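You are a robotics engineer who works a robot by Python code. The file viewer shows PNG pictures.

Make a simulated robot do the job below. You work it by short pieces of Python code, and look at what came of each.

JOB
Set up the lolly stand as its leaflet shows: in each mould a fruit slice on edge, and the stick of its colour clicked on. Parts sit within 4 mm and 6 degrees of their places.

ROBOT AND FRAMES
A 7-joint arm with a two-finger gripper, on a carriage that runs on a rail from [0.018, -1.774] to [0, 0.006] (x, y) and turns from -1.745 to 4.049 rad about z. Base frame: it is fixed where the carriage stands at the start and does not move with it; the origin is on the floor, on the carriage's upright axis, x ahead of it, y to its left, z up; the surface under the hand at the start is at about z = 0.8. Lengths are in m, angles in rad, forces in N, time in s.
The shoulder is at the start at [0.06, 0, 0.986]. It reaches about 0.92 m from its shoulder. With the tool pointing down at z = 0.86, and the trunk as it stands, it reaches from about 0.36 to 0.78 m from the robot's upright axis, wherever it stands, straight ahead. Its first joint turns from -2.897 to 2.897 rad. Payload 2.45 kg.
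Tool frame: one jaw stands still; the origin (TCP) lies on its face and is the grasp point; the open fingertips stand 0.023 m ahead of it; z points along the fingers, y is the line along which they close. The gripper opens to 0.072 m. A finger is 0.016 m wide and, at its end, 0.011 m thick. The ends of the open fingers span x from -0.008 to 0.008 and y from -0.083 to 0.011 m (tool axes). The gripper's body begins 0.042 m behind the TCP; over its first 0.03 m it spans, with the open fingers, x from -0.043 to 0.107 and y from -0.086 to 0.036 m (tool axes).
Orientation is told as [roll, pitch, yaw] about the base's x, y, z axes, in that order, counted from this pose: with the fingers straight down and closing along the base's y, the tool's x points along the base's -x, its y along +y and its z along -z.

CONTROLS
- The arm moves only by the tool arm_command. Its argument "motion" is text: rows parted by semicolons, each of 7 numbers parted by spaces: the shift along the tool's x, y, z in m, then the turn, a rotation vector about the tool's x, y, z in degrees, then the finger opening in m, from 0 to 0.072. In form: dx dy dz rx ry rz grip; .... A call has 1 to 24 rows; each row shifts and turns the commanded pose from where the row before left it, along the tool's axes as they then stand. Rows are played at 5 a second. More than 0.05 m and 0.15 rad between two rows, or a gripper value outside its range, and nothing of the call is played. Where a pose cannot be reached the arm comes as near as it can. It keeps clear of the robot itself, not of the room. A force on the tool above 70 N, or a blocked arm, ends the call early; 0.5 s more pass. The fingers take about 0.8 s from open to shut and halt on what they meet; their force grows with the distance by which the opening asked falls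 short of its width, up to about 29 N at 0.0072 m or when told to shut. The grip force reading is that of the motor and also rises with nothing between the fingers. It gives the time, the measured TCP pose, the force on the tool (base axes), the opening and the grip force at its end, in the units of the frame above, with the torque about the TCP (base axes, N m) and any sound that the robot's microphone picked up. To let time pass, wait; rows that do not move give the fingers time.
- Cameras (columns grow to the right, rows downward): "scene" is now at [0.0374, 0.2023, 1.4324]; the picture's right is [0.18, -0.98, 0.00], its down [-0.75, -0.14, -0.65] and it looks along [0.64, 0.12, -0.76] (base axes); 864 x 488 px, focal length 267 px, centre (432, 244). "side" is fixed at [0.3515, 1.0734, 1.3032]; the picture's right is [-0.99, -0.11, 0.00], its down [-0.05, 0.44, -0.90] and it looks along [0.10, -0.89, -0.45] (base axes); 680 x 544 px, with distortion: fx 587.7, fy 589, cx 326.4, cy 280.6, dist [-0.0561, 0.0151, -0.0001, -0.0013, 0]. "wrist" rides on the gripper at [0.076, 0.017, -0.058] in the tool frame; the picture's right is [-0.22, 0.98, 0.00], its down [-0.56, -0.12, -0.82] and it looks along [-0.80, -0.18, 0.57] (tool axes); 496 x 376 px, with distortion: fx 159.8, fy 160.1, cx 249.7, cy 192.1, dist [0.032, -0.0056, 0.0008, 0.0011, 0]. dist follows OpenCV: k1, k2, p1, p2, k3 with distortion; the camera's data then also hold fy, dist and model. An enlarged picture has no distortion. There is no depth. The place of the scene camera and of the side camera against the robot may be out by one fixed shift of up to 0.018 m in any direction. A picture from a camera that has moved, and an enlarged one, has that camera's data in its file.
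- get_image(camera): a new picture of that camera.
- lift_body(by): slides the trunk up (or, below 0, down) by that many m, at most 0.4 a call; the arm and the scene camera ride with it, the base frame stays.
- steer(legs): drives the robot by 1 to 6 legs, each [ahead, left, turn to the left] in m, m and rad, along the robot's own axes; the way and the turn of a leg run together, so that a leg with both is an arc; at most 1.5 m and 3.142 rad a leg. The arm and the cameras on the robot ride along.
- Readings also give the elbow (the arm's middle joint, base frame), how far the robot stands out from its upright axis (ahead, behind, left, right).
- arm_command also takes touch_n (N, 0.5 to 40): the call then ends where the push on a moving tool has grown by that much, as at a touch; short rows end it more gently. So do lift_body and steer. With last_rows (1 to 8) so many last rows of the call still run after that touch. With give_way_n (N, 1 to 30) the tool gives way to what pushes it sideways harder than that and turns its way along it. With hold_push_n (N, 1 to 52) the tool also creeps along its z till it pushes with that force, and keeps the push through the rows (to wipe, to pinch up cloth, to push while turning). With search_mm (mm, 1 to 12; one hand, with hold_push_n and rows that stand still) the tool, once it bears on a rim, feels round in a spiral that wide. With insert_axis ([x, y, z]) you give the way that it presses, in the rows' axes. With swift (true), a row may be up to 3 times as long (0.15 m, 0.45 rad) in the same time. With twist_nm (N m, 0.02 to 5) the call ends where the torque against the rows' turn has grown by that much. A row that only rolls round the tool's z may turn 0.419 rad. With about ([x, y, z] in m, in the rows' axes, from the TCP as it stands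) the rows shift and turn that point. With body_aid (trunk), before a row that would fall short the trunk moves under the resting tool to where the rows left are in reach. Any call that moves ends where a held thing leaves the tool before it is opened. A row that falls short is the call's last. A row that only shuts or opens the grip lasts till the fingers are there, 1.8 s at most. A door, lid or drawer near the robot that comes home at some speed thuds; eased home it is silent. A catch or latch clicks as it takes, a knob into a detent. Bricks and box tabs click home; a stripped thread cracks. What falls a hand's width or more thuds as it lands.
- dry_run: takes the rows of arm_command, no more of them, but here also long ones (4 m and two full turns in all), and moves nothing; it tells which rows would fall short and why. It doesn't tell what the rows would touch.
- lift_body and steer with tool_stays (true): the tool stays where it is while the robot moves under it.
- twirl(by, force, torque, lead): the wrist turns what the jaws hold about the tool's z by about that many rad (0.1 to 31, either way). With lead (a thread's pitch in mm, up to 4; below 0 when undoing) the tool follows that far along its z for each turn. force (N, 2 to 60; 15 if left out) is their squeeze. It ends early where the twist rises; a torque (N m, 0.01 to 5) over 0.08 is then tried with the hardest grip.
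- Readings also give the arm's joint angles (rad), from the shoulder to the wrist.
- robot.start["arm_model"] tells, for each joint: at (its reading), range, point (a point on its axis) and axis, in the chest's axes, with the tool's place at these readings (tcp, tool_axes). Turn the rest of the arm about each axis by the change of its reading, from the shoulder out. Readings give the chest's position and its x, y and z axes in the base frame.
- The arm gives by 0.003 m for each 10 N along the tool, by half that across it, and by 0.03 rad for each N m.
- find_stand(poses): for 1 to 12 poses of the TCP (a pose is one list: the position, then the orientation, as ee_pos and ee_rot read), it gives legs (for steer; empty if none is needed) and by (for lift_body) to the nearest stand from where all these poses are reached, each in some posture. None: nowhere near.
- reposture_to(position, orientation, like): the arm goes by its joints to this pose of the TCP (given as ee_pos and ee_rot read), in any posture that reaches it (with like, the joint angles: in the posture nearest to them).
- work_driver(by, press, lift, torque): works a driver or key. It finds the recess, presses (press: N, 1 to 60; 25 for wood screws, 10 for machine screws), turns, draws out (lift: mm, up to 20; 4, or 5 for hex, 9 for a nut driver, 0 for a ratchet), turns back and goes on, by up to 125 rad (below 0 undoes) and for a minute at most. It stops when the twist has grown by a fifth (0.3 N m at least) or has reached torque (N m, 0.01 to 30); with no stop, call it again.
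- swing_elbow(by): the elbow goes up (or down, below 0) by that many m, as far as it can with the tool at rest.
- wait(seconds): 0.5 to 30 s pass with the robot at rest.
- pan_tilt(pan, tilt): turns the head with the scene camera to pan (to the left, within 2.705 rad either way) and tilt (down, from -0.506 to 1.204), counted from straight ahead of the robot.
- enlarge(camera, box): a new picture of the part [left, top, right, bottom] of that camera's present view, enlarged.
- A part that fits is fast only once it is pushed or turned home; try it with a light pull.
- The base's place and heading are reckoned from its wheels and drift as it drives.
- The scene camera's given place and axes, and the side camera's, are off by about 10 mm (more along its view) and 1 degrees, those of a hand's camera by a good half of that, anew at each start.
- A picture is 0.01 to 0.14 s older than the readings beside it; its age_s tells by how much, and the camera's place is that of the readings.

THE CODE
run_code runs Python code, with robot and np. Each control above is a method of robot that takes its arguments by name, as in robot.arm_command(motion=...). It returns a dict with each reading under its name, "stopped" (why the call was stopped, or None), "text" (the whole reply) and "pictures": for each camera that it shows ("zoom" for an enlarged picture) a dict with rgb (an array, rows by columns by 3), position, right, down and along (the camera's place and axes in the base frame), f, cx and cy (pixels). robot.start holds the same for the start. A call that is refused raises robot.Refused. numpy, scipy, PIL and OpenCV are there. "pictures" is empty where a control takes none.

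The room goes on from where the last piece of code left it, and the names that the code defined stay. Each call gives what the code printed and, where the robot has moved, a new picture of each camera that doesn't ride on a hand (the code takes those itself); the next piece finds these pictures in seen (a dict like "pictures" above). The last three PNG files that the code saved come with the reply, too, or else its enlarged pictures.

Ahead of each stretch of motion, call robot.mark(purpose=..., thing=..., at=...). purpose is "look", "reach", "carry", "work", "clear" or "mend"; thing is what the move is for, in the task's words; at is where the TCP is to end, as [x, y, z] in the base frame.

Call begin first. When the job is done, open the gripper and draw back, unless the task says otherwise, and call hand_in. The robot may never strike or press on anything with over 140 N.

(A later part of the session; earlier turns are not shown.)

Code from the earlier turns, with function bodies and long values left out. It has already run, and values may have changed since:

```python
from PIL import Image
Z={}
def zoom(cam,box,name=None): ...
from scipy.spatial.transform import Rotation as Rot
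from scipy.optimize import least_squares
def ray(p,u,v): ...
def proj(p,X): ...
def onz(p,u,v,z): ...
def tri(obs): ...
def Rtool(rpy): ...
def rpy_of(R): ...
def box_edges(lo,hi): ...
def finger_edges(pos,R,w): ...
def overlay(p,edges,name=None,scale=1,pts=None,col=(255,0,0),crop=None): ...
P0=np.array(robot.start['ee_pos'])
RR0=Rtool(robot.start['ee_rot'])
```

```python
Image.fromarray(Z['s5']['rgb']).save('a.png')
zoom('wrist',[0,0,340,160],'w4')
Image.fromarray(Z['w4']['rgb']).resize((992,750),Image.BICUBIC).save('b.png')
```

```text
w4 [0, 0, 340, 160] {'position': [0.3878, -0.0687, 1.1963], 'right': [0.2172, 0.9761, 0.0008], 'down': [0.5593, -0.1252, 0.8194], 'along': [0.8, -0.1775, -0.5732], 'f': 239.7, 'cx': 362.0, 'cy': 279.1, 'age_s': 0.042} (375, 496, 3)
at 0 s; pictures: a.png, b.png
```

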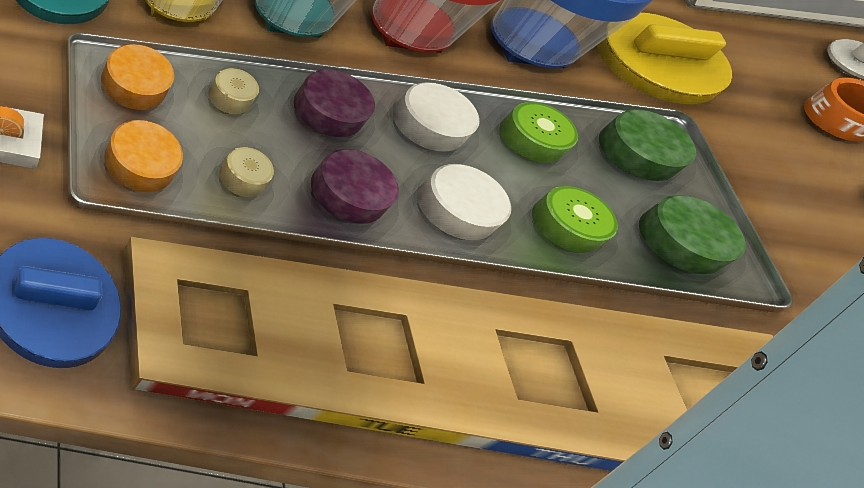

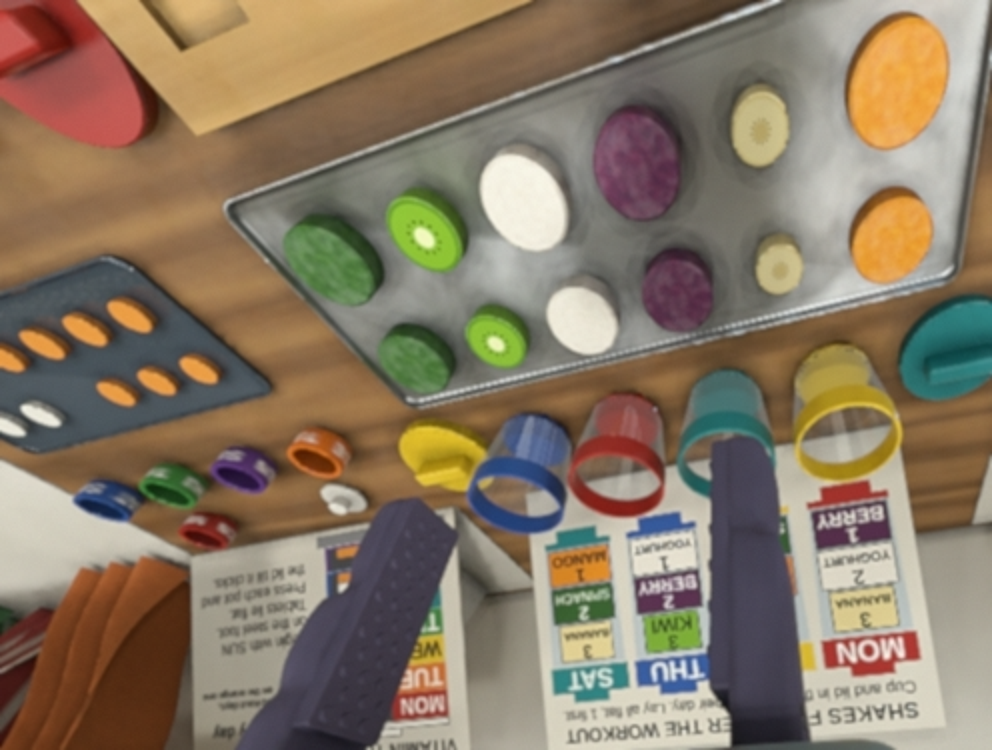

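```python
for k,p in Z.items():
    p['cam']={'s':'scene','d':'side','w':'wrist','l':'scene'}.get(k[0])
Z['g1']['cam']='scene';Z['g2']['cam']='side';Z['g3']['cam']='wrist';Z['l3']['cam']='side'
OBS={}   # name -> list of (pic,u,v)
def ob(name,*a):
    OBS.setdefault(name,[])
    for i in range(0,len(a),3): OBS[name].append((a[i],a[i+1],a[i+2]))
ob('A','s2',193,64,'d3',153,387);ob('B','s2',81,315,'d3',542,408);ob('C','s2',754,146,'d3',207,34);ob('D','s2',718,420,'d3',497,43)
H={'fl':([(226,105),(332,121),(317,172),(207,156)],[(215,348),(222,268),(303,271),(299,352)]),
'nl':([(179,220),(290,238),(268,299),(154,280)],[(393,357),(392,276),(473,280),(479,361)]),
'fm':([(403,131),(511,148),(498,202),(387,185)],[(229,220),(236,154),(309,157),(306,223)]),
'nm':([(365,250),(480,268),(464,331),(345,312)],[(390,227),(390,161),(463,164),(468,230)]),
'fr':([(584,158),(696,175),(688,231),(572,213)],[(242,114),(247,59),(314,61),(311,117)]),
'nr':([(556,280),(676,299),(666,364),(543,345)],[(388,120),(388,65),(456,67),(460,123)])}
for k,(a,b) in H.items():
    for i in range(4): ob(k+str(i),'s2',*a[i],'d3',*b[i])
ob('wr0','s5',131,238,'d6',346,420);ob('wr1','s5',140,379,'d6',531,426);ob('wr2','w4',99,67.5,'d6',367,188)
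for i,(a,b) in enumerate([((177,280),(396,400)),((248,290),(397,368)),((257,356),(477,370)),((182,345),(481,402)),((496,330),(401,275)),((571,341),(403,250)),((598,412),(472,252)),((521,400),(474,277))]):
    ob('pk%d'%i,'s5',*a,'d6',*b)
ob('k0','s5',546,124,'d5',443,17,'w4',248,172);ob('k1','s5',582,212,'d5',560,20,'w4',212,118.5)
ob('b0','s5',235,83,'d5',390,150,'w4',390.5,135.5);ob('b1','s5',249,164,'d5',528,152,'w4',380.5,65.5)
ob('ltr','s6',701,76,'d7',197,18,'w1',182,344);ob('lo','s6',561,130,'d7',174,85,'w1',272,297);ob('lr','s6',611,134,'d7',195,74,'w1',233,300);ob('lg','s6',660,138,'d7',215,63,'w1',196,302)
ob('fa0','s6',513,361,'d7',292,252,'w1',254,139);ob('fa1','s6',606,371,'d7',323,217,'w1',180,151)
ob('stl','s4',216,37,'d4',106,179,'w3',451,294);ob('str','d4',308,78,'w3',61,321);ob('mon','s4',212,131,'d4',173,256,'w3',427,229)
ob('sr0','s3',644,403,'d5',447,283,'w2',95,94);ob('sr1','s3',640,463,'d5',531,289)
ob('kr0','s1',324,64,'d1',218,258);ob('kr1','s1',293,122,'d1',342,268);ob('ks0','s1',367,99,'d1',320,206);ob('ks1','s1',491,116,'d1',396,102)
KN=[]  # known points (pic,X,u,v,sigma px)
def tp(x,y,z): return P0+RR0@np.array([x,y,z])
w=0.0718
KN+=[('g1',tp(-.008,-w,.023),622/1.5,573/1.5,2.5),('g1',tp(.008,-w,.023),648/1.5,618/1.5,2.5),('g1',tp(-.008,.011,.023),252/1.5,533/1.5,3),('g1',tp(.008,.011,.023),270/1.5,577/1.5,3),('g1',tp(.008,0,.023),319/1.5,579/1.5,3)]
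KN+=[('g2',tp(-.008,.011,.023),344/1.5,718/1.5,2),('g2',tp(.008,.011,.023),415/1.5,718/1.5,2),('g2',tp(.008,-w,.023),445/1.5,665/1.5,3)]
KN+=[('g3',tp(.008,0,.023),679/2,162/2,2),('g3',tp(.008,.011,.023),745/2,152/2,2),('g3',tp(.008,-w-.011,.023),268/2,240/2,2),('g3',tp(.008,-w,.023),310/2,233/2,2),('g3',tp(-.008,-w,.023),361/2,283/2,2)]
CAL={c:np.zeros(6) for c in ('scene','side','wrist')}
def cor(p,cal=None):
    c=(cal or CAL)[p['cam']]
    A=np.stack([p['right'],p['down'],p['along']],1)
    U,_,Vt=np.linalg.svd(A);A=U@Vt
    q=dict(p);q['position']=np.array(p['position'])+A@c[:3]
    B=A@Rot.from_rotvec(c[3:]).as_matrix()
    q['right'],q['down'],q['along']=B.T
    return q
LEVEL=[['A','B','C','D']+[k+str(i) for k in H for i in range(4)],['wr0','wr1','wr2']+['pk%d'%i for i in range(8)],['k0','k1'],['sr0','sr1'],['kr0','kr1','ks0','ks1']]
PT={}
def bundle(verbose=True):
    names=list(OBS);cams=list(CAL)
    X0=np.array([PT[n] if n in PT else tri([(cor(Z[a]),u,v) for a,u,v in OBS[n]])[0] for n in names])
    ix={n:i for i,n in enumerate(names)}
    by={}
    for n in names:
        for a,u,v in OBS[n]: by.setdefault(a,[]).append((ix[n],u,v))
    by={a:np.array(l) for a,l in by.items()}
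    def res(x,parts=False):
        cal={c:x[6*i:6*i+6] for i,c in enumerate(cams)};X=x[6*len(cams):].reshape(-1,3)
        r=[];info={};C={}
        for a,l in by.items():
            C[a]=cor(Z[a],cal)
            e=(proj(C[a],X[l[:,0].astype(int)])-l[:,1:]);info[a]=e;r.append(e.ravel()/Z[a].get('sig',1.0))
        for j,(a,P,u,v,s) in enumerate(KN):
            if a not in C: C[a]=cor(Z[a],cal)
            e=proj(C[a],P)[0]-[u,v];info['kn%d_%s'%(j,a)]=e[None];r.append(e/s)
        for c in cams:
            s=(0.005,0.01) if c=='wrist' else (0.014,0.015)
            r+= [cal[c][:3]/s[0],cal[c][3:]/s[1]]
        for g in LEVEL:
            z=X[[ix[n] for n in g],2];r.append((z-z.mean())/0.0003)
        return info if parts else np.concatenate(r)
    s=least_squares(res,np.concatenate([CAL[c] for c in cams]+[X0.ravel()]),loss='soft_l1',f_scale=2,x_scale=0.001)
    for i,c in enumerate(cams): CAL[c]=s.x[6*i:6*i+6]
    for n,X in zip(names,s.x[6*len(cams):].reshape(-1,3)): PT[n]=X
    cov=np.linalg.inv(s.jac.T@s.jac);sd=np.sqrt(np.diag(cov))
    if verbose:
        for i,c in enumerate(cams): print(c,CAL[c],'sd',sd[6*i:6*i+6])
        for a,e in res(s.x,True).items(): print(a,np.round(np.sqrt((e**2).mean()),2) if len(e)>1 else np.round(e[0],1),end='; ')
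        print('\nsd A',sd[6*len(cams):6*len(cams)+3])
bundle()
for n in PT: print(n,PT[n])
```

```text
scene [-0.0036  0.0134  0.003  -0.0033 -0.0085 -0.0075] sd [0.003  0.0023 0.0037 0.0028 0.0039 0.0038]
side [ 0.0004  0.0002  0.0128  0.0005 -0.0071  0.0091] sd [0.0056 0.0028 0.008  0.0014 0.0045 0.003 ]
wrist [ 0.0011 -0.0026  0.0014  0.0024  0.0024  0.0102] sd [0.0007 0.0005 0.0008 0.0027 0.0043 0.0031]
s2 0.5; d3 0.44; s5 0.39; d6 0.58; w4 0.48; d5 0.43; s6 0.46; d7 0.49; w1 0.33; s4 0.47; d4 0.47; w3 0.51; s3 0.83; w2 [0.5 0.4]; s1 0.48; d1 0.21; kn0_g1 [-1.3  0.1]; kn1_g1 [-0.4 -0.8]; kn2_g1 [-1.2 -0.5]; kn3_g1 [-0.7 -2. ]; kn4_g1 [-0.5  0.4]; kn5_g2 [ 1.6 -0.2]; kn6_g2 [-0.6  0.2]; kn7_g2 [-1.  -1.3]; kn8_g3 [-0.8  0.7]; kn9_g3 [-1.7 -0.2]; kn10_g3 [-3.   0.2]; kn11_g3 [ 0.5 -0.9]; kn12_g3 [ 2.6 -0.7]; 
sd A [0.003  0.0041 0.002 ]
A [0.4199 0.4841 0.8529]
B [0.2812 0.4818 0.8527]
C [0.4242 0.2053 0.8528]
D [0.2854 0.2033 0.853 ]
fl0 [0.3994 0.459  0.853 ]
fl1 [0.4008 0.406  0.8529]
fl2 [0.3698 0.404  0.8528]
fl3 [0.3688 0.4576 0.8529]
nl0 [0.334  0.4575 0.8529]
nl1 [0.3345 0.4048 0.8529]
nl2 [0.3033 0.4043 0.8529]
nl3 [0.3027 0.4568 0.8529]
fm0 [0.401  0.3708 0.8529]
fm1 [0.4017 0.318  0.8528]
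fm2 [0.3706 0.3171 0.8529]
fm3 [0.3697 0.3697 0.8529]
nm0 [0.3353 0.3697 0.8529]
nm1 [0.3358 0.317  0.8529]
nm2 [0.3047 0.3164 0.8529]
nm3 [0.3039 0.3692 0.853 ]
fr0 [0.4019 0.2829 0.8529]
fr1 [0.403  0.2298 0.8528]
fr2 [0.3719 0.229  0.8529]
fr3 [0.3712 0.2824 0.8529]
nr0 [0.3366 0.2824 0.853 ]
nr1 [0.3371 0.2291 0.8528]
nr2 [0.3057 0.2285 0.8529]
nr3 [0.3049 0.2815 0.8529]
wr0 [0.3989 0.0295 0.8214]
wr1 [0.2948 0.0278 0.8214]
wr2 [ 0.4059 -0.3881  0.8215]
pk0 [ 0.3714 -0.0008  0.8214]
pk1 [ 0.3725 -0.0484  0.8214]
pk2 [ 0.3248 -0.0487  0.8215]
pk3 [ 0.3229 -0.0008  0.8216]
pk4 [ 0.3745 -0.2087  0.8213]
pk5 [ 0.3751 -0.2554  0.8214]
pk6 [ 0.3276 -0.2563  0.8214]
pk7 [ 0.3264 -0.2104  0.8213]
k0 [ 0.561  -0.2938  0.8241]
k1 [ 0.4814 -0.2946  0.8241]
b0 [ 0.5576 -0.0587  0.8247]
b1 [ 0.4777 -0.0603  0.8256]
ltr [0.8904 0.1424 1.0644]
lo [0.8673 0.2406 1.027 ]
lr [0.8682 0.2024 1.0262]
lg [0.8682 0.1649 1.0259]
fa0 [0.7774 0.255  0.8729]
fa1 [0.7785 0.178  0.8732]
stl [0.8882 0.0371 1.0642]
str [ 0.8948 -0.3816  1.0631]
mon [0.8557 0.0251 1.009 ]
sr0 [0.5029 0.0929 0.8161]
sr1 [0.46   0.0947 0.8161]
kr0 [0.7135 0.5441 0.8415]
kr1 [0.6666 0.5446 0.8414]
ks0 [0.6899 0.5123 0.8416]
ks1 [0.6888 0.4455 0.8416]
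at 0 s; pictures: none, as the robot has not moved
```

```python
def zm(cam,box,name,scale=1.5):
    p=robot.enlarge(camera=cam,box=box)['pictures']['zoom'];p['cam']=cam;Z[name]=p
    if scale: 
        im=Image.fromarray(p['rgb']);im.resize((int(im.width*scale),int(im.height*scale)),Image.BICUBIC).save(name+'.png')
    return p
zm('scene',[350,192,430,244],'m1');zm('scene',[415,198,500,248],'m2');zm('side',[205,240,275,390],'m3')
```

```text
at 0 s; pictures: m1.png, m2.png, m3.png
```

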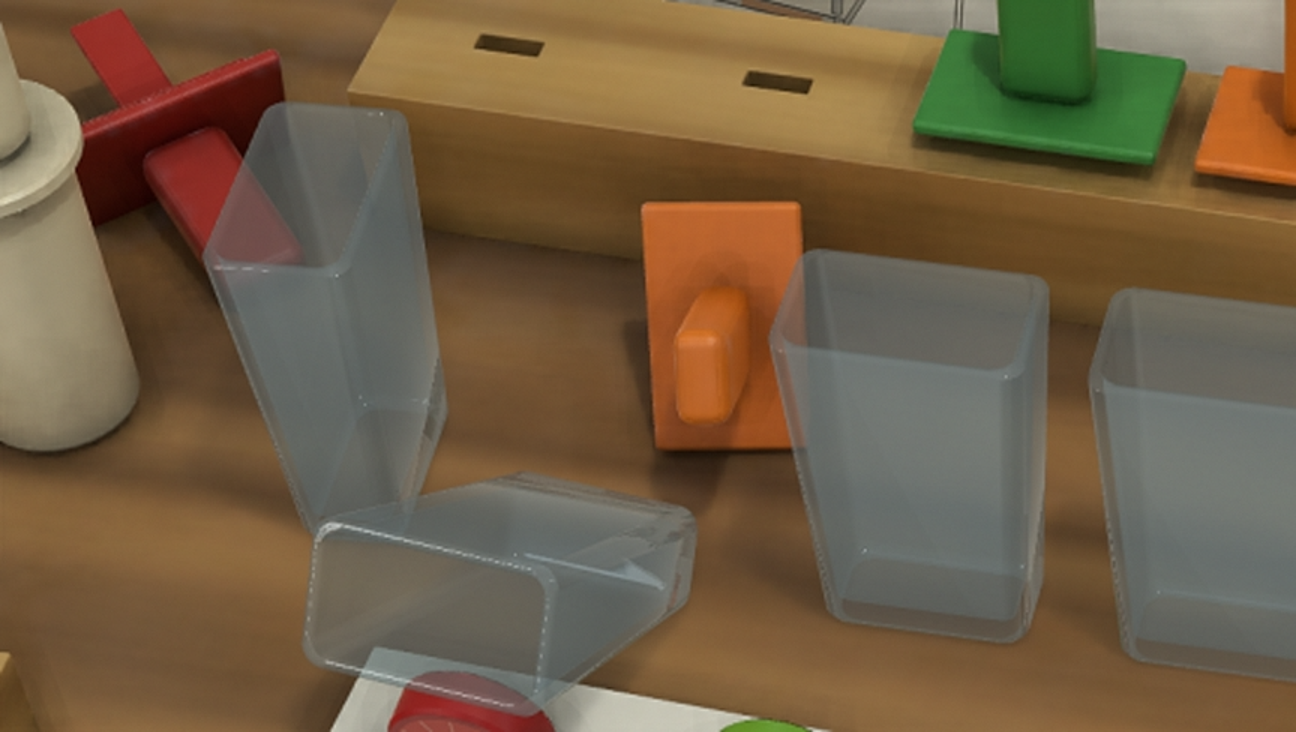

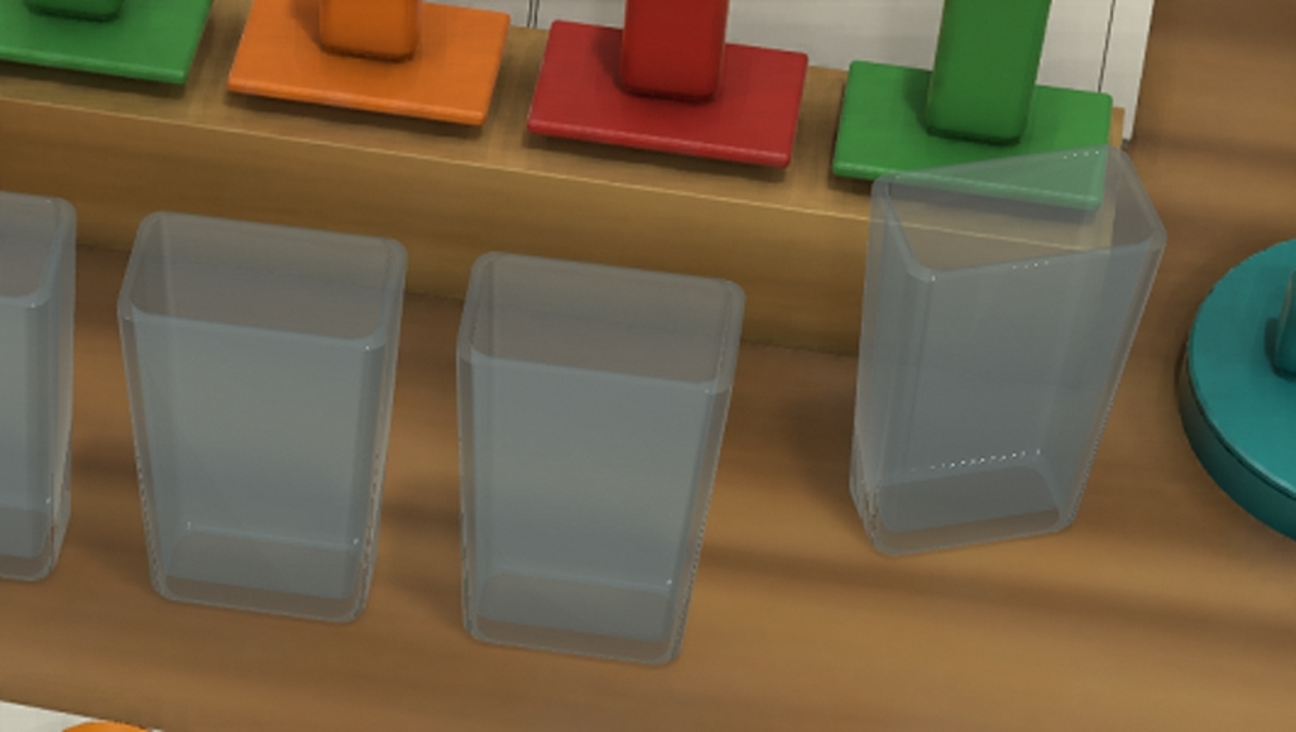

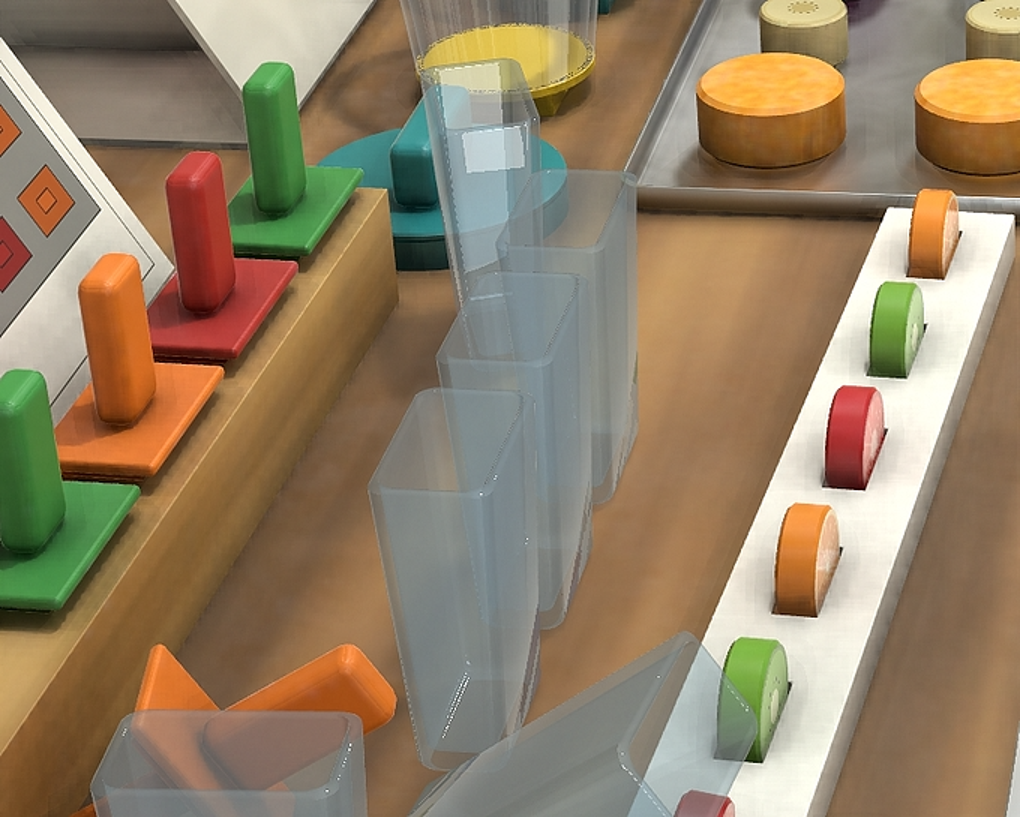

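```python
def mcorner(dim,sx,sy,top):
    a,b,c,d,h=dim
    return np.array([sx*a/2,sy*b/2,h]) if top else np.array([sx*c/2,sy*d/2,0])
MO={3:[('m1',1.5,[(1,1,1,805,247),(1,-1,1,1052,275),(-1,-1,1,1021,382),(-1,1,1,766,352),(-1,1,0,823,622),(-1,-1,0,1027,645)]),('m3',1.5,[(1,1,1,365,493),(1,-1,1,418,388),(-1,-1,1,537,391),(-1,1,1,494,498),(1,1,0,418,768)])],
4:[('m2',1.5,[(1,1,1,146,208),(1,-1,1,412,240),(-1,-1,1,384,353),(-1,1,1,114,316),(-1,1,0,152,599),(-1,-1,0,364,624)]),('m3',1.5,[(1,1,1,434,362),(1,-1,1,480,271),(-1,-1,1,589,274),(-1,1,1,553,367),(-1,1,0,560,629)])],
5:[('m2',1.5,[(1,1,1,477,248),(1,-1,1,750,282),(-1,-1,1,727,397),(-1,1,1,453,361),(-1,1,0,463,640),(-1,-1,0,679,668)]),('m3',1.5,[(1,1,1,493,247),(1,-1,1,537,168),(-1,-1,1,639,171),(-1,1,1,605,251),(-1,1,0,609,504)])],
6:[('m2',1.5,[(1,1,1,868,180),(1,-1,1,1120,142),(-1,-1,1,1171,245),(-1,1,1,921,284),(-1,1,0,879,558),(-1,-1,0,1077,527)]),('m3',1.5,[(1,-1,1,417,67),(-1,-1,1,521,56),(-1,1,1,542,122),(1,1,1,440,133)])],
1:[('m1',1.5,[(1,-1,1,268,100),(-1,-1,1,411,110),(-1,1,1,345,281),(1,1,1,198,268)]),('d2',1,[(-1,-1,1,108,234),(-1,1,1,277,236),(1,1,1,264,296),(1,-1,1,81,288),(1,-1,0,136,507),(1,1,0,276,509)])],
2:[('m1',1.5,[(1,1,1,316,515),(1,-1,1,560,568),(-1,-1,1,545,720),(-1,1,1,300,660),(1,1,0,520,470),(1,-1,0,699,510),(-1,-1,0,692,605)]),('d2',1,[(1,-1,1,509,175),(1,1,1,455,262),(-1,-1,1,553,268),(-1,1,1,503,343),(1,1,0,280,348),(-1,1,0,316,411)])]}
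def fit_moulds():
    C={a:cor(Z[a]) for a in ('m1','m2','m3','d2')}
    ks=[1,3,4,5,6]
    def unp(x):
        P={k:(np.array([x[6+3*i],x[7+3*i],x[5]]),Rot.from_euler('z',x[8+3*i]).as_matrix()) for i,k in enumerate(ks)}
        P[2]=(x[21:24],Rot.from_rotvec(x[24:27]).as_matrix());return x[:5],P
    def res(x):
        dim,P=unp(x);r=[]
        for k,l in MO.items():
            for a,s,cs in l:
                for sx,sy,t,u,v in cs: r.append(proj(C[a],P[k][0]+P[k][1]@mcorner(dim,sx,sy,t))[0]-np.array([u,v])/s)
        return np.concatenate(r)
    x=np.array([.03,.05,.02,.04,.08,.8, .58,.52,1.57,.57,.38,0,.57,.32,0,.56,.26,0,.6,.2,.4,.55,.46,.81,0,-1,0])
    s=least_squares(res,x,loss='soft_l1',f_scale=2);print('rms',np.sqrt((s.fun**2).mean()),np.abs(s.fun).max())
    return unp(s.x)
MD,MP=fit_moulds()
print(MD)
for k in sorted(MP): print(k,MP[k][0],Rot.from_matrix(MP[k][1]).as_euler('xyz',degrees=True), 'top',MP[k][0]+MP[k][1][:,2]*MD[4])
print(MP[2][1])
def mould_edges(pos,R,dim=None):
    dim=MD if dim is None else dim
    S=[(1,1),(1,-1),(-1,-1),(-1,1)];E=[]
    for i in range(4):
        for t in (0,1): E.append((mcorner(dim,*S[i],t),mcorner(dim,*S[(i+1)%4],t)))
        E.append((mcorner(dim,*S[i],0),mcorner(dim,*S[i],1)))
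    return [(pos+R@a,pos+R@b) for a,b in E]
E=sum([mould_edges(*MP[k]) for k in MP],[])
overlay(cor(Z['m1']),E,'o1.png',1.5);overlay(cor(Z['d2']),E,'o2.png',1.5);overlay(cor(Z['w2']),E,'o3.png',2)
```

```text
rms 2.9510491560546623 23.843742186358156
[0.0316 0.0534 0.0229 0.0449 0.0859]
1 [0.5848 0.5156 0.8013] [ 0.      0.     94.9614] top [0.5848 0.5156 0.8871]
2 [0.566  0.4539 0.8109] [ -0.3506 -55.8347  -6.4682] top [0.4955 0.4625 0.8592]
3 [0.5716 0.3797 0.8013] [0.     0.     1.6851] top [0.5716 0.3797 0.8871]
4 [0.5727 0.313  0.8013] [0.     0.     1.2072] top [0.5727 0.313  0.8871]
5 [0.5734 0.2462 0.8013] [0.     0.     0.6081] top [0.5734 0.2462 0.8871]
6 [0.6201 0.1687 0.8013] [ 0.      0.     22.7302] top [0.6201 0.1687 0.8871]
[[ 0.558   0.1177 -0.8214]
 [-0.0633  0.993   0.0993]
 [ 0.8274 -0.0034  0.5616]]
at 0 s; pictures: o1.png, o2.png, o3.png
```

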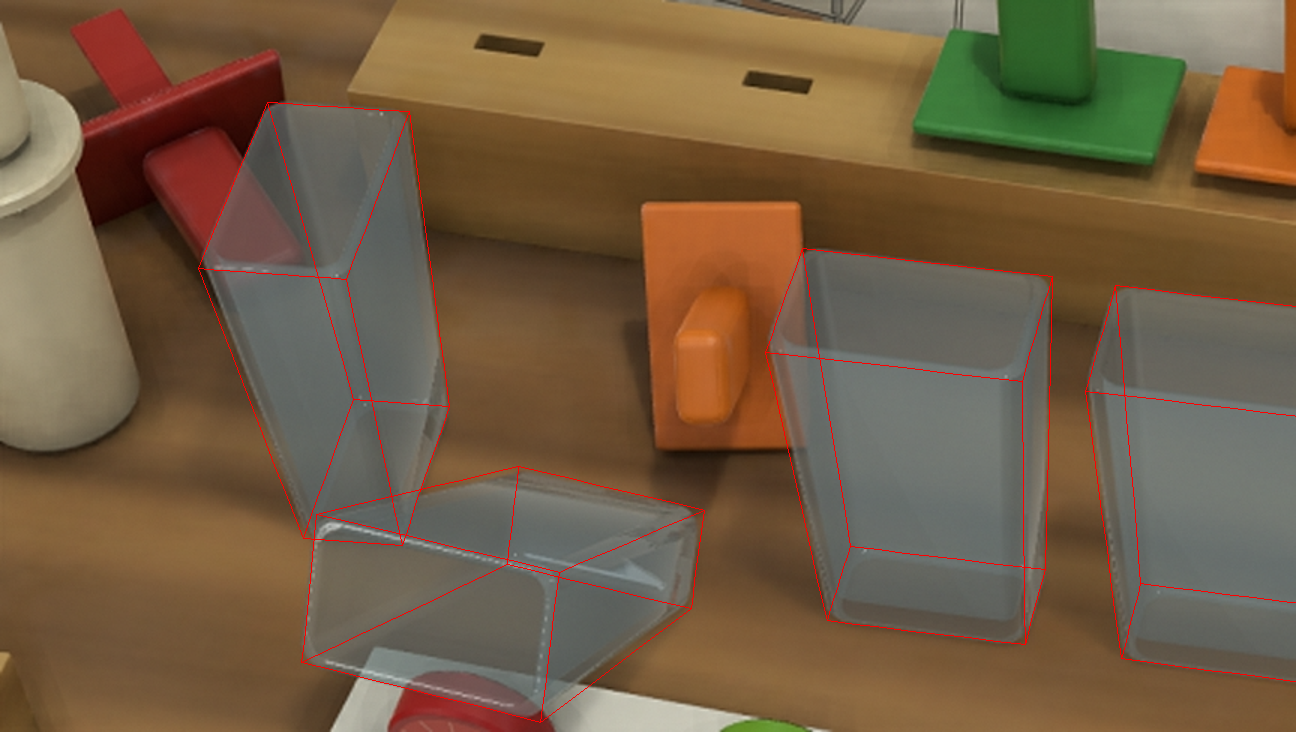

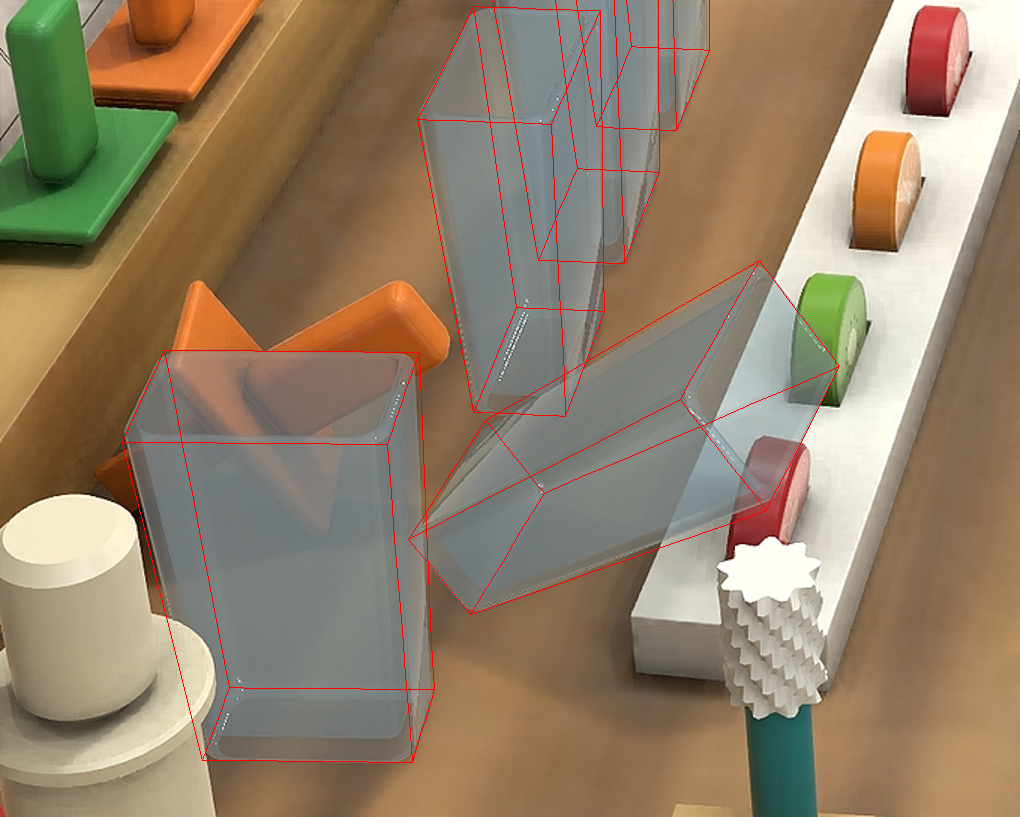

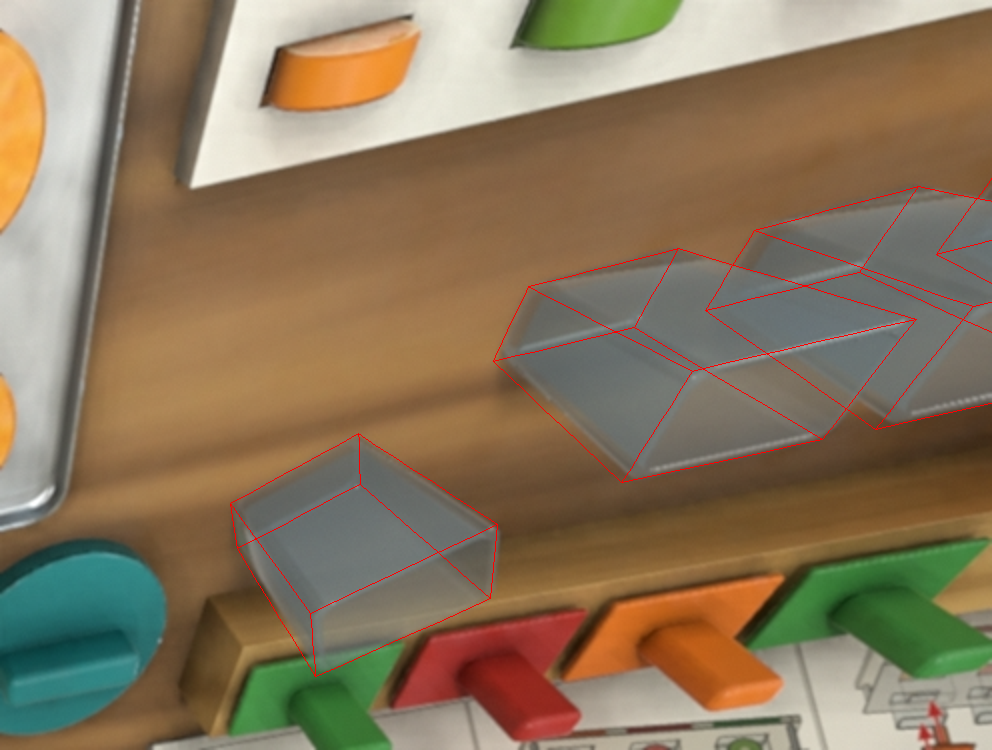

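```python
zm('scene',[360,234,440,266],'f1');zm('scene',[430,244,510,280],'f2');zm('side',[245,265,335,425],'f3')
```

```text
at 0 s; pictures: f1.png, f2.png, f3.png
```

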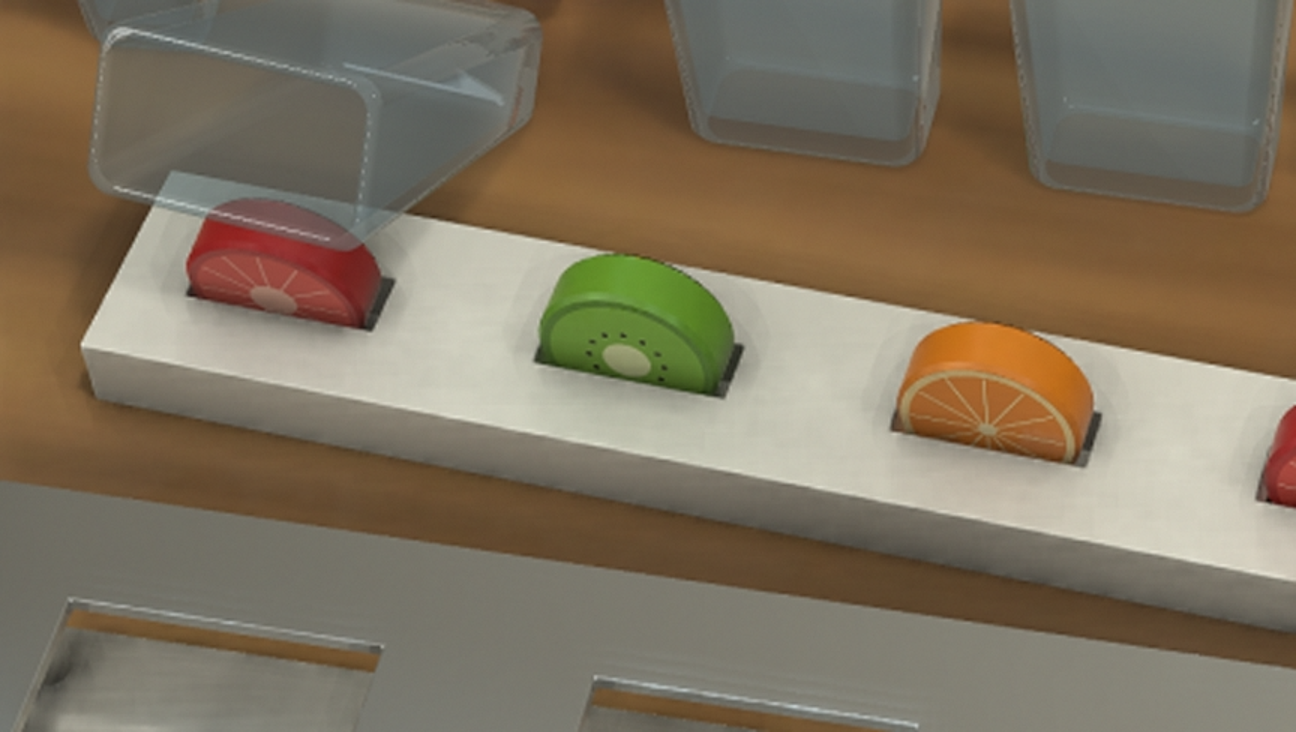

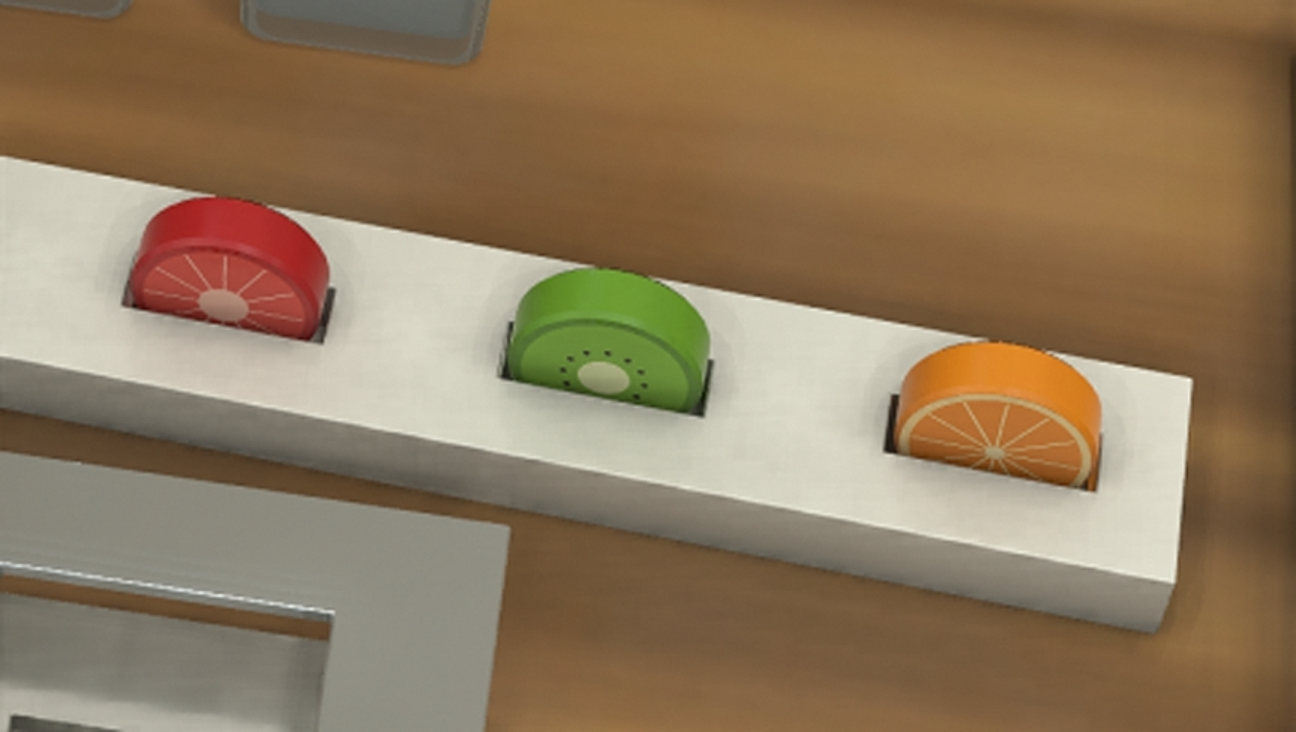

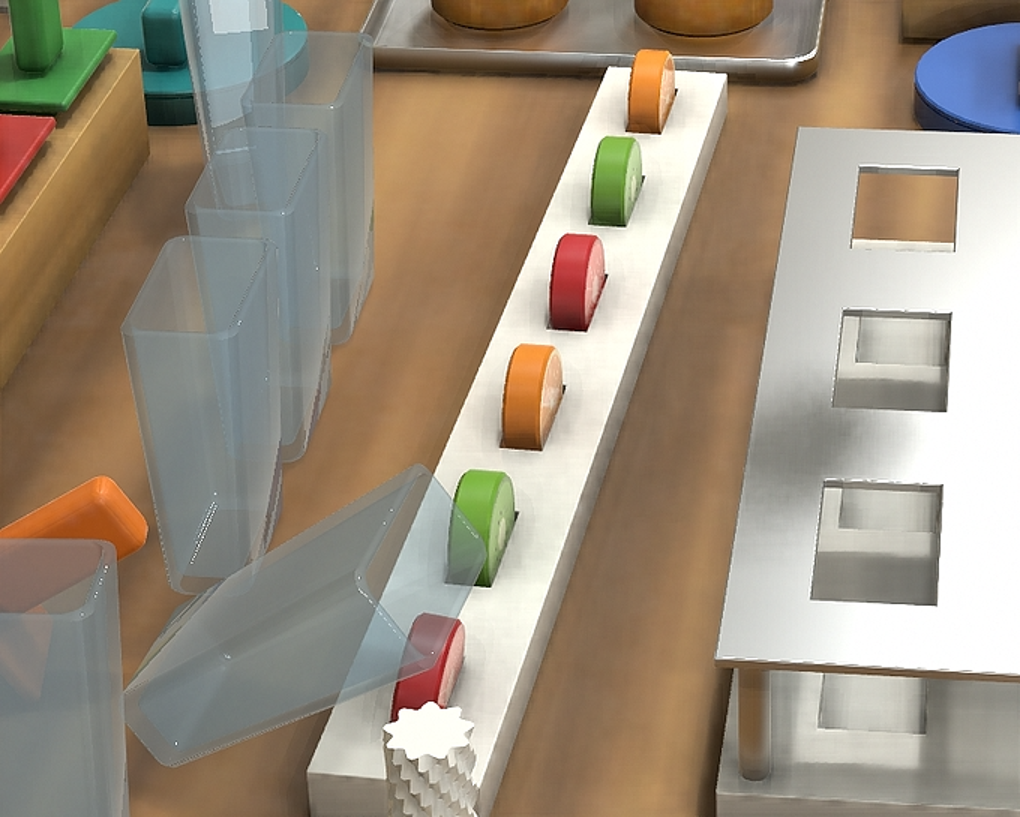

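```python
zm('scene',[408,180,494,216],'t1');zm('side',[125,245,225,365],'t2');zm('side',[55,415,175,505],'t3')
```

```text
at 0 s; pictures: t1.png, t2.png, t3.png
```

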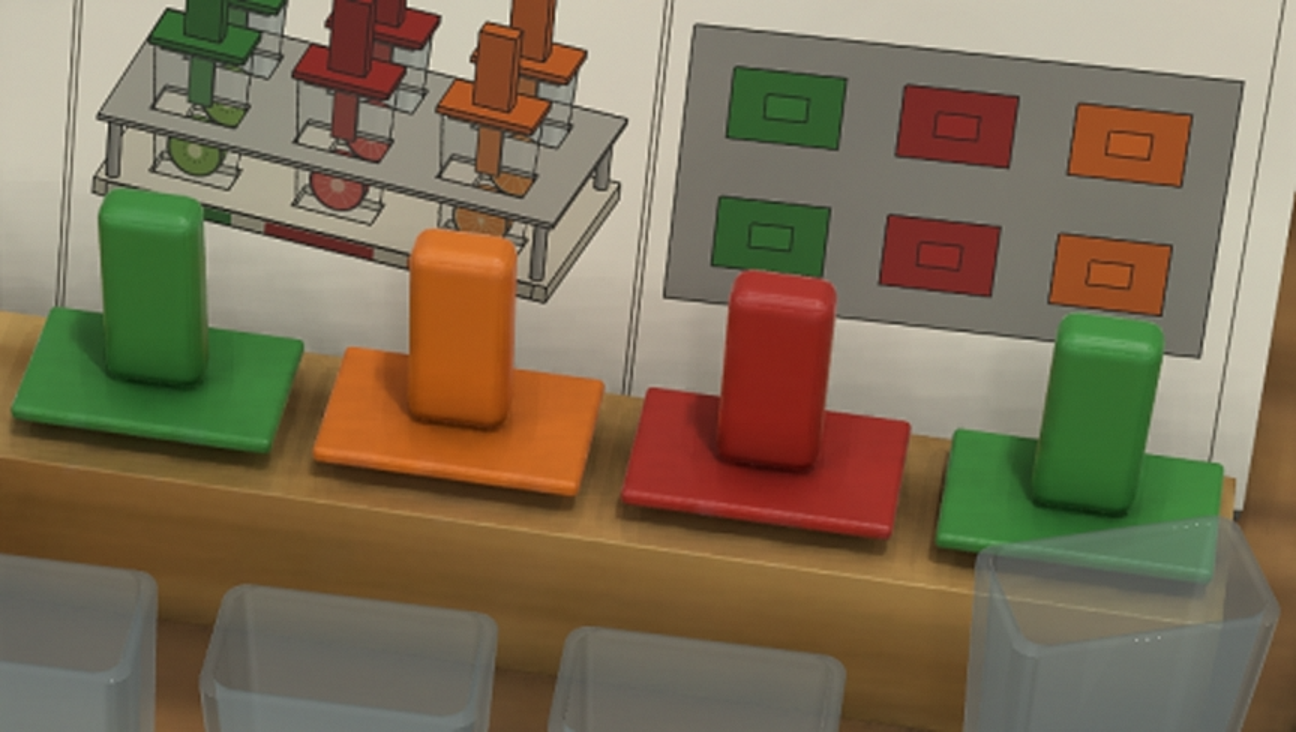

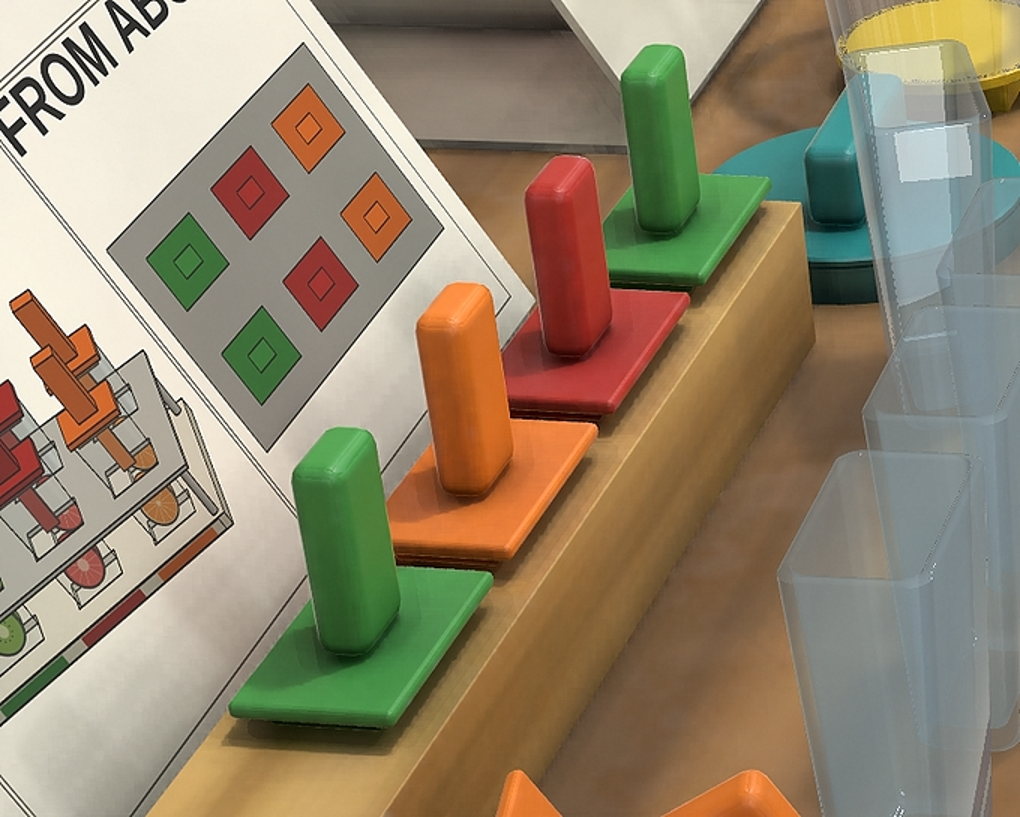

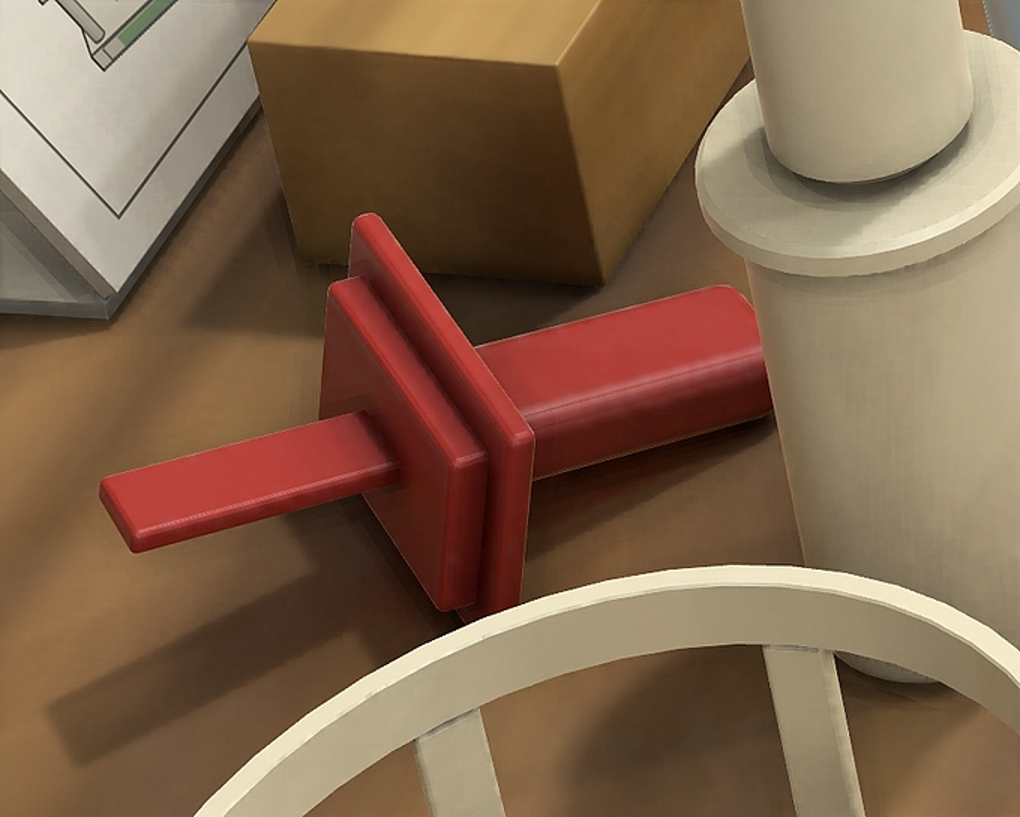

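```python
def T2(*a,s=1.5):
    X,e=tri([(cor(Z[a[i]]),a[i+1]/s,a[i+2]/s) for i in range(0,len(a),3)]);return X,round(max(e)*1000,2)
sl={2:('f1',(533,361),(724,399),(490,586),(519,512),(446,584)),3:('f1',(890,430),(1086,468),(543,450),(566,385),(499,448)),4:('f2',(121,305),(324,344),(588,331),(608,275),(547,329)),5:('f2',(498,378),(705,417),(626,226),(645,176),(588,225)),6:('f2',(883,452),(1096,492),(661,133),(678,89),(625,131))}
for k,(a,p,q,r_,s_,t_) in sl.items():
    A,e=T2(a,*p,'f3',*r_);B,e2=T2(a,*q,'f3',*s_)
    print(k,A,B,e,e2,onz(cor(Z['f3']),t_[0]/1.5,t_[1]/1.5,A[2]))
    ob('sl%da'%k,a,p[0]/1.5,p[1]/1.5,'f3',r_[0]/1.5,r_[1]/1.5);ob('sl%db'%k,a,q[0]/1.5,q[1]/1.5,'f3',s_[0]/1.5,s_[1]/1.5)
print([onz(cor(Z['f1']),u/1.5,v/1.5,0.816) for u,v in [(186,294),(371,331),(396,279)]])
st={1:[((51,307),(228,709),None),((11,411),(392,716),None),((269,446),(494,571),None),((151,202),(333,447),None)]}
print('stick1 ++',T2('t1',51,307,'t2',228,709))
for k,l in {1:[(11,411,392,716),(269,446,494,571),(151,202,333,447)],2:[(313,453,513,549),(577,488,599,423),(464,242,454,301)],3:[(622,496,613,404),(892,532,691,292),(783,284,561,172)],4:[(936,539,705,277),(1211,575,772,176),(1110,328,653,60)]}.items():
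    print(k,[T2('t1',a,b,'t2',c,d) for a,b,c,d in l])
print('red blade tip',T2('m1',70,27,'t3',132,543),T2('m1',121,9,'t3',99,480))
print('guard',T2('m1',279,49,'t3',368,212))
print('pusher top',T2('s1',103,87,'d1',456,207,s=1))
print('brush top',T2('s1',31,302,'d2',513,379,s=1))
print('cup', [onz(cor(dict(robot.start['pictures']['scene'],cam='scene')),u,v,z) for u,v,z in [(273,266,.88),(285,286,.8),(442,378,.78),(76,276,.8),(640,380,.8)]])
```

```text
2 [0.4896 0.4112 0.8162] [0.4879 0.3753 0.8157] 0.12 0.02 [0.5017 0.4114 0.8162]
3 [0.4862 0.3443 0.8161] [0.485  0.3084 0.8156] 0.06 0.08 [0.499  0.3446 0.8161]
4 [0.483  0.2778 0.8163] [0.482  0.2415 0.8153] 0.13 0.14 [0.4957 0.278  0.8163]
5 [0.4803 0.2108 0.816 ] [0.4789 0.1748 0.8156] 0.1 0.06 [0.4929 0.2112 0.816 ]
6 [0.4771 0.1442 0.8161] [0.4758 0.1082 0.8155] 0.15 0.11 [0.4899 0.1437 0.8161]
[array([0.4928, 0.4782, 0.816 ]), array([0.4908, 0.4422, 0.816 ]), array([0.5035, 0.4415, 0.816 ])]
stick1 ++ (array([0.7061, 0.407 , 0.8496]), np.float64(0.22))
1 [(array([0.6706, 0.407 , 0.8499]), np.float64(0.18)), (array([0.6697, 0.3499, 0.8501]), np.float64(0.15)), (array([0.6881, 0.3781, 0.8962]), np.float64(0.24))]
2 [(array([0.669 , 0.3402, 0.8501]), np.float64(0.03)), (array([0.6687, 0.283 , 0.8501]), np.float64(0.03)), (array([0.6871, 0.3115, 0.8961]), np.float64(0.45))]
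3 [(array([0.6686, 0.2733, 0.8498]), np.float64(0.13)), (array([0.6678, 0.216 , 0.8501]), np.float64(0.11)), (array([0.6856, 0.245 , 0.8963]), np.float64(0.5))]
4 [(array([0.6673, 0.2068, 0.8498]), np.float64(0.15)), (array([0.6668, 0.1496, 0.8503]), np.float64(0.1)), (array([0.6848, 0.1783, 0.8959]), np.float64(0.46))]
red blade tip (array([0.6901, 0.627 , 0.8292]), np.float64(0.39)) (array([0.6996, 0.6173, 0.8294]), np.float64(0.06))
guard (array([0.6848, 0.5697, 0.8352]), np.float64(0.62))
pusher top (array([0.5935, 0.5956, 0.9138]), np.float64(0.2))
brush top (array([0.4693, 0.5768, 0.9016]), np.float64(0.27))
cup [array([0.334, 0.668, 0.88 ]), array([0.3251, 0.667 , 0.8   ]), array([0.1854, 0.2134, 0.78  ]), array([0.2443, 1.2556, 0.8   ]), array([ 0.2567, -0.2016,  0.8   ])]
at 0 s; pictures: none, as the robot has not moved
```

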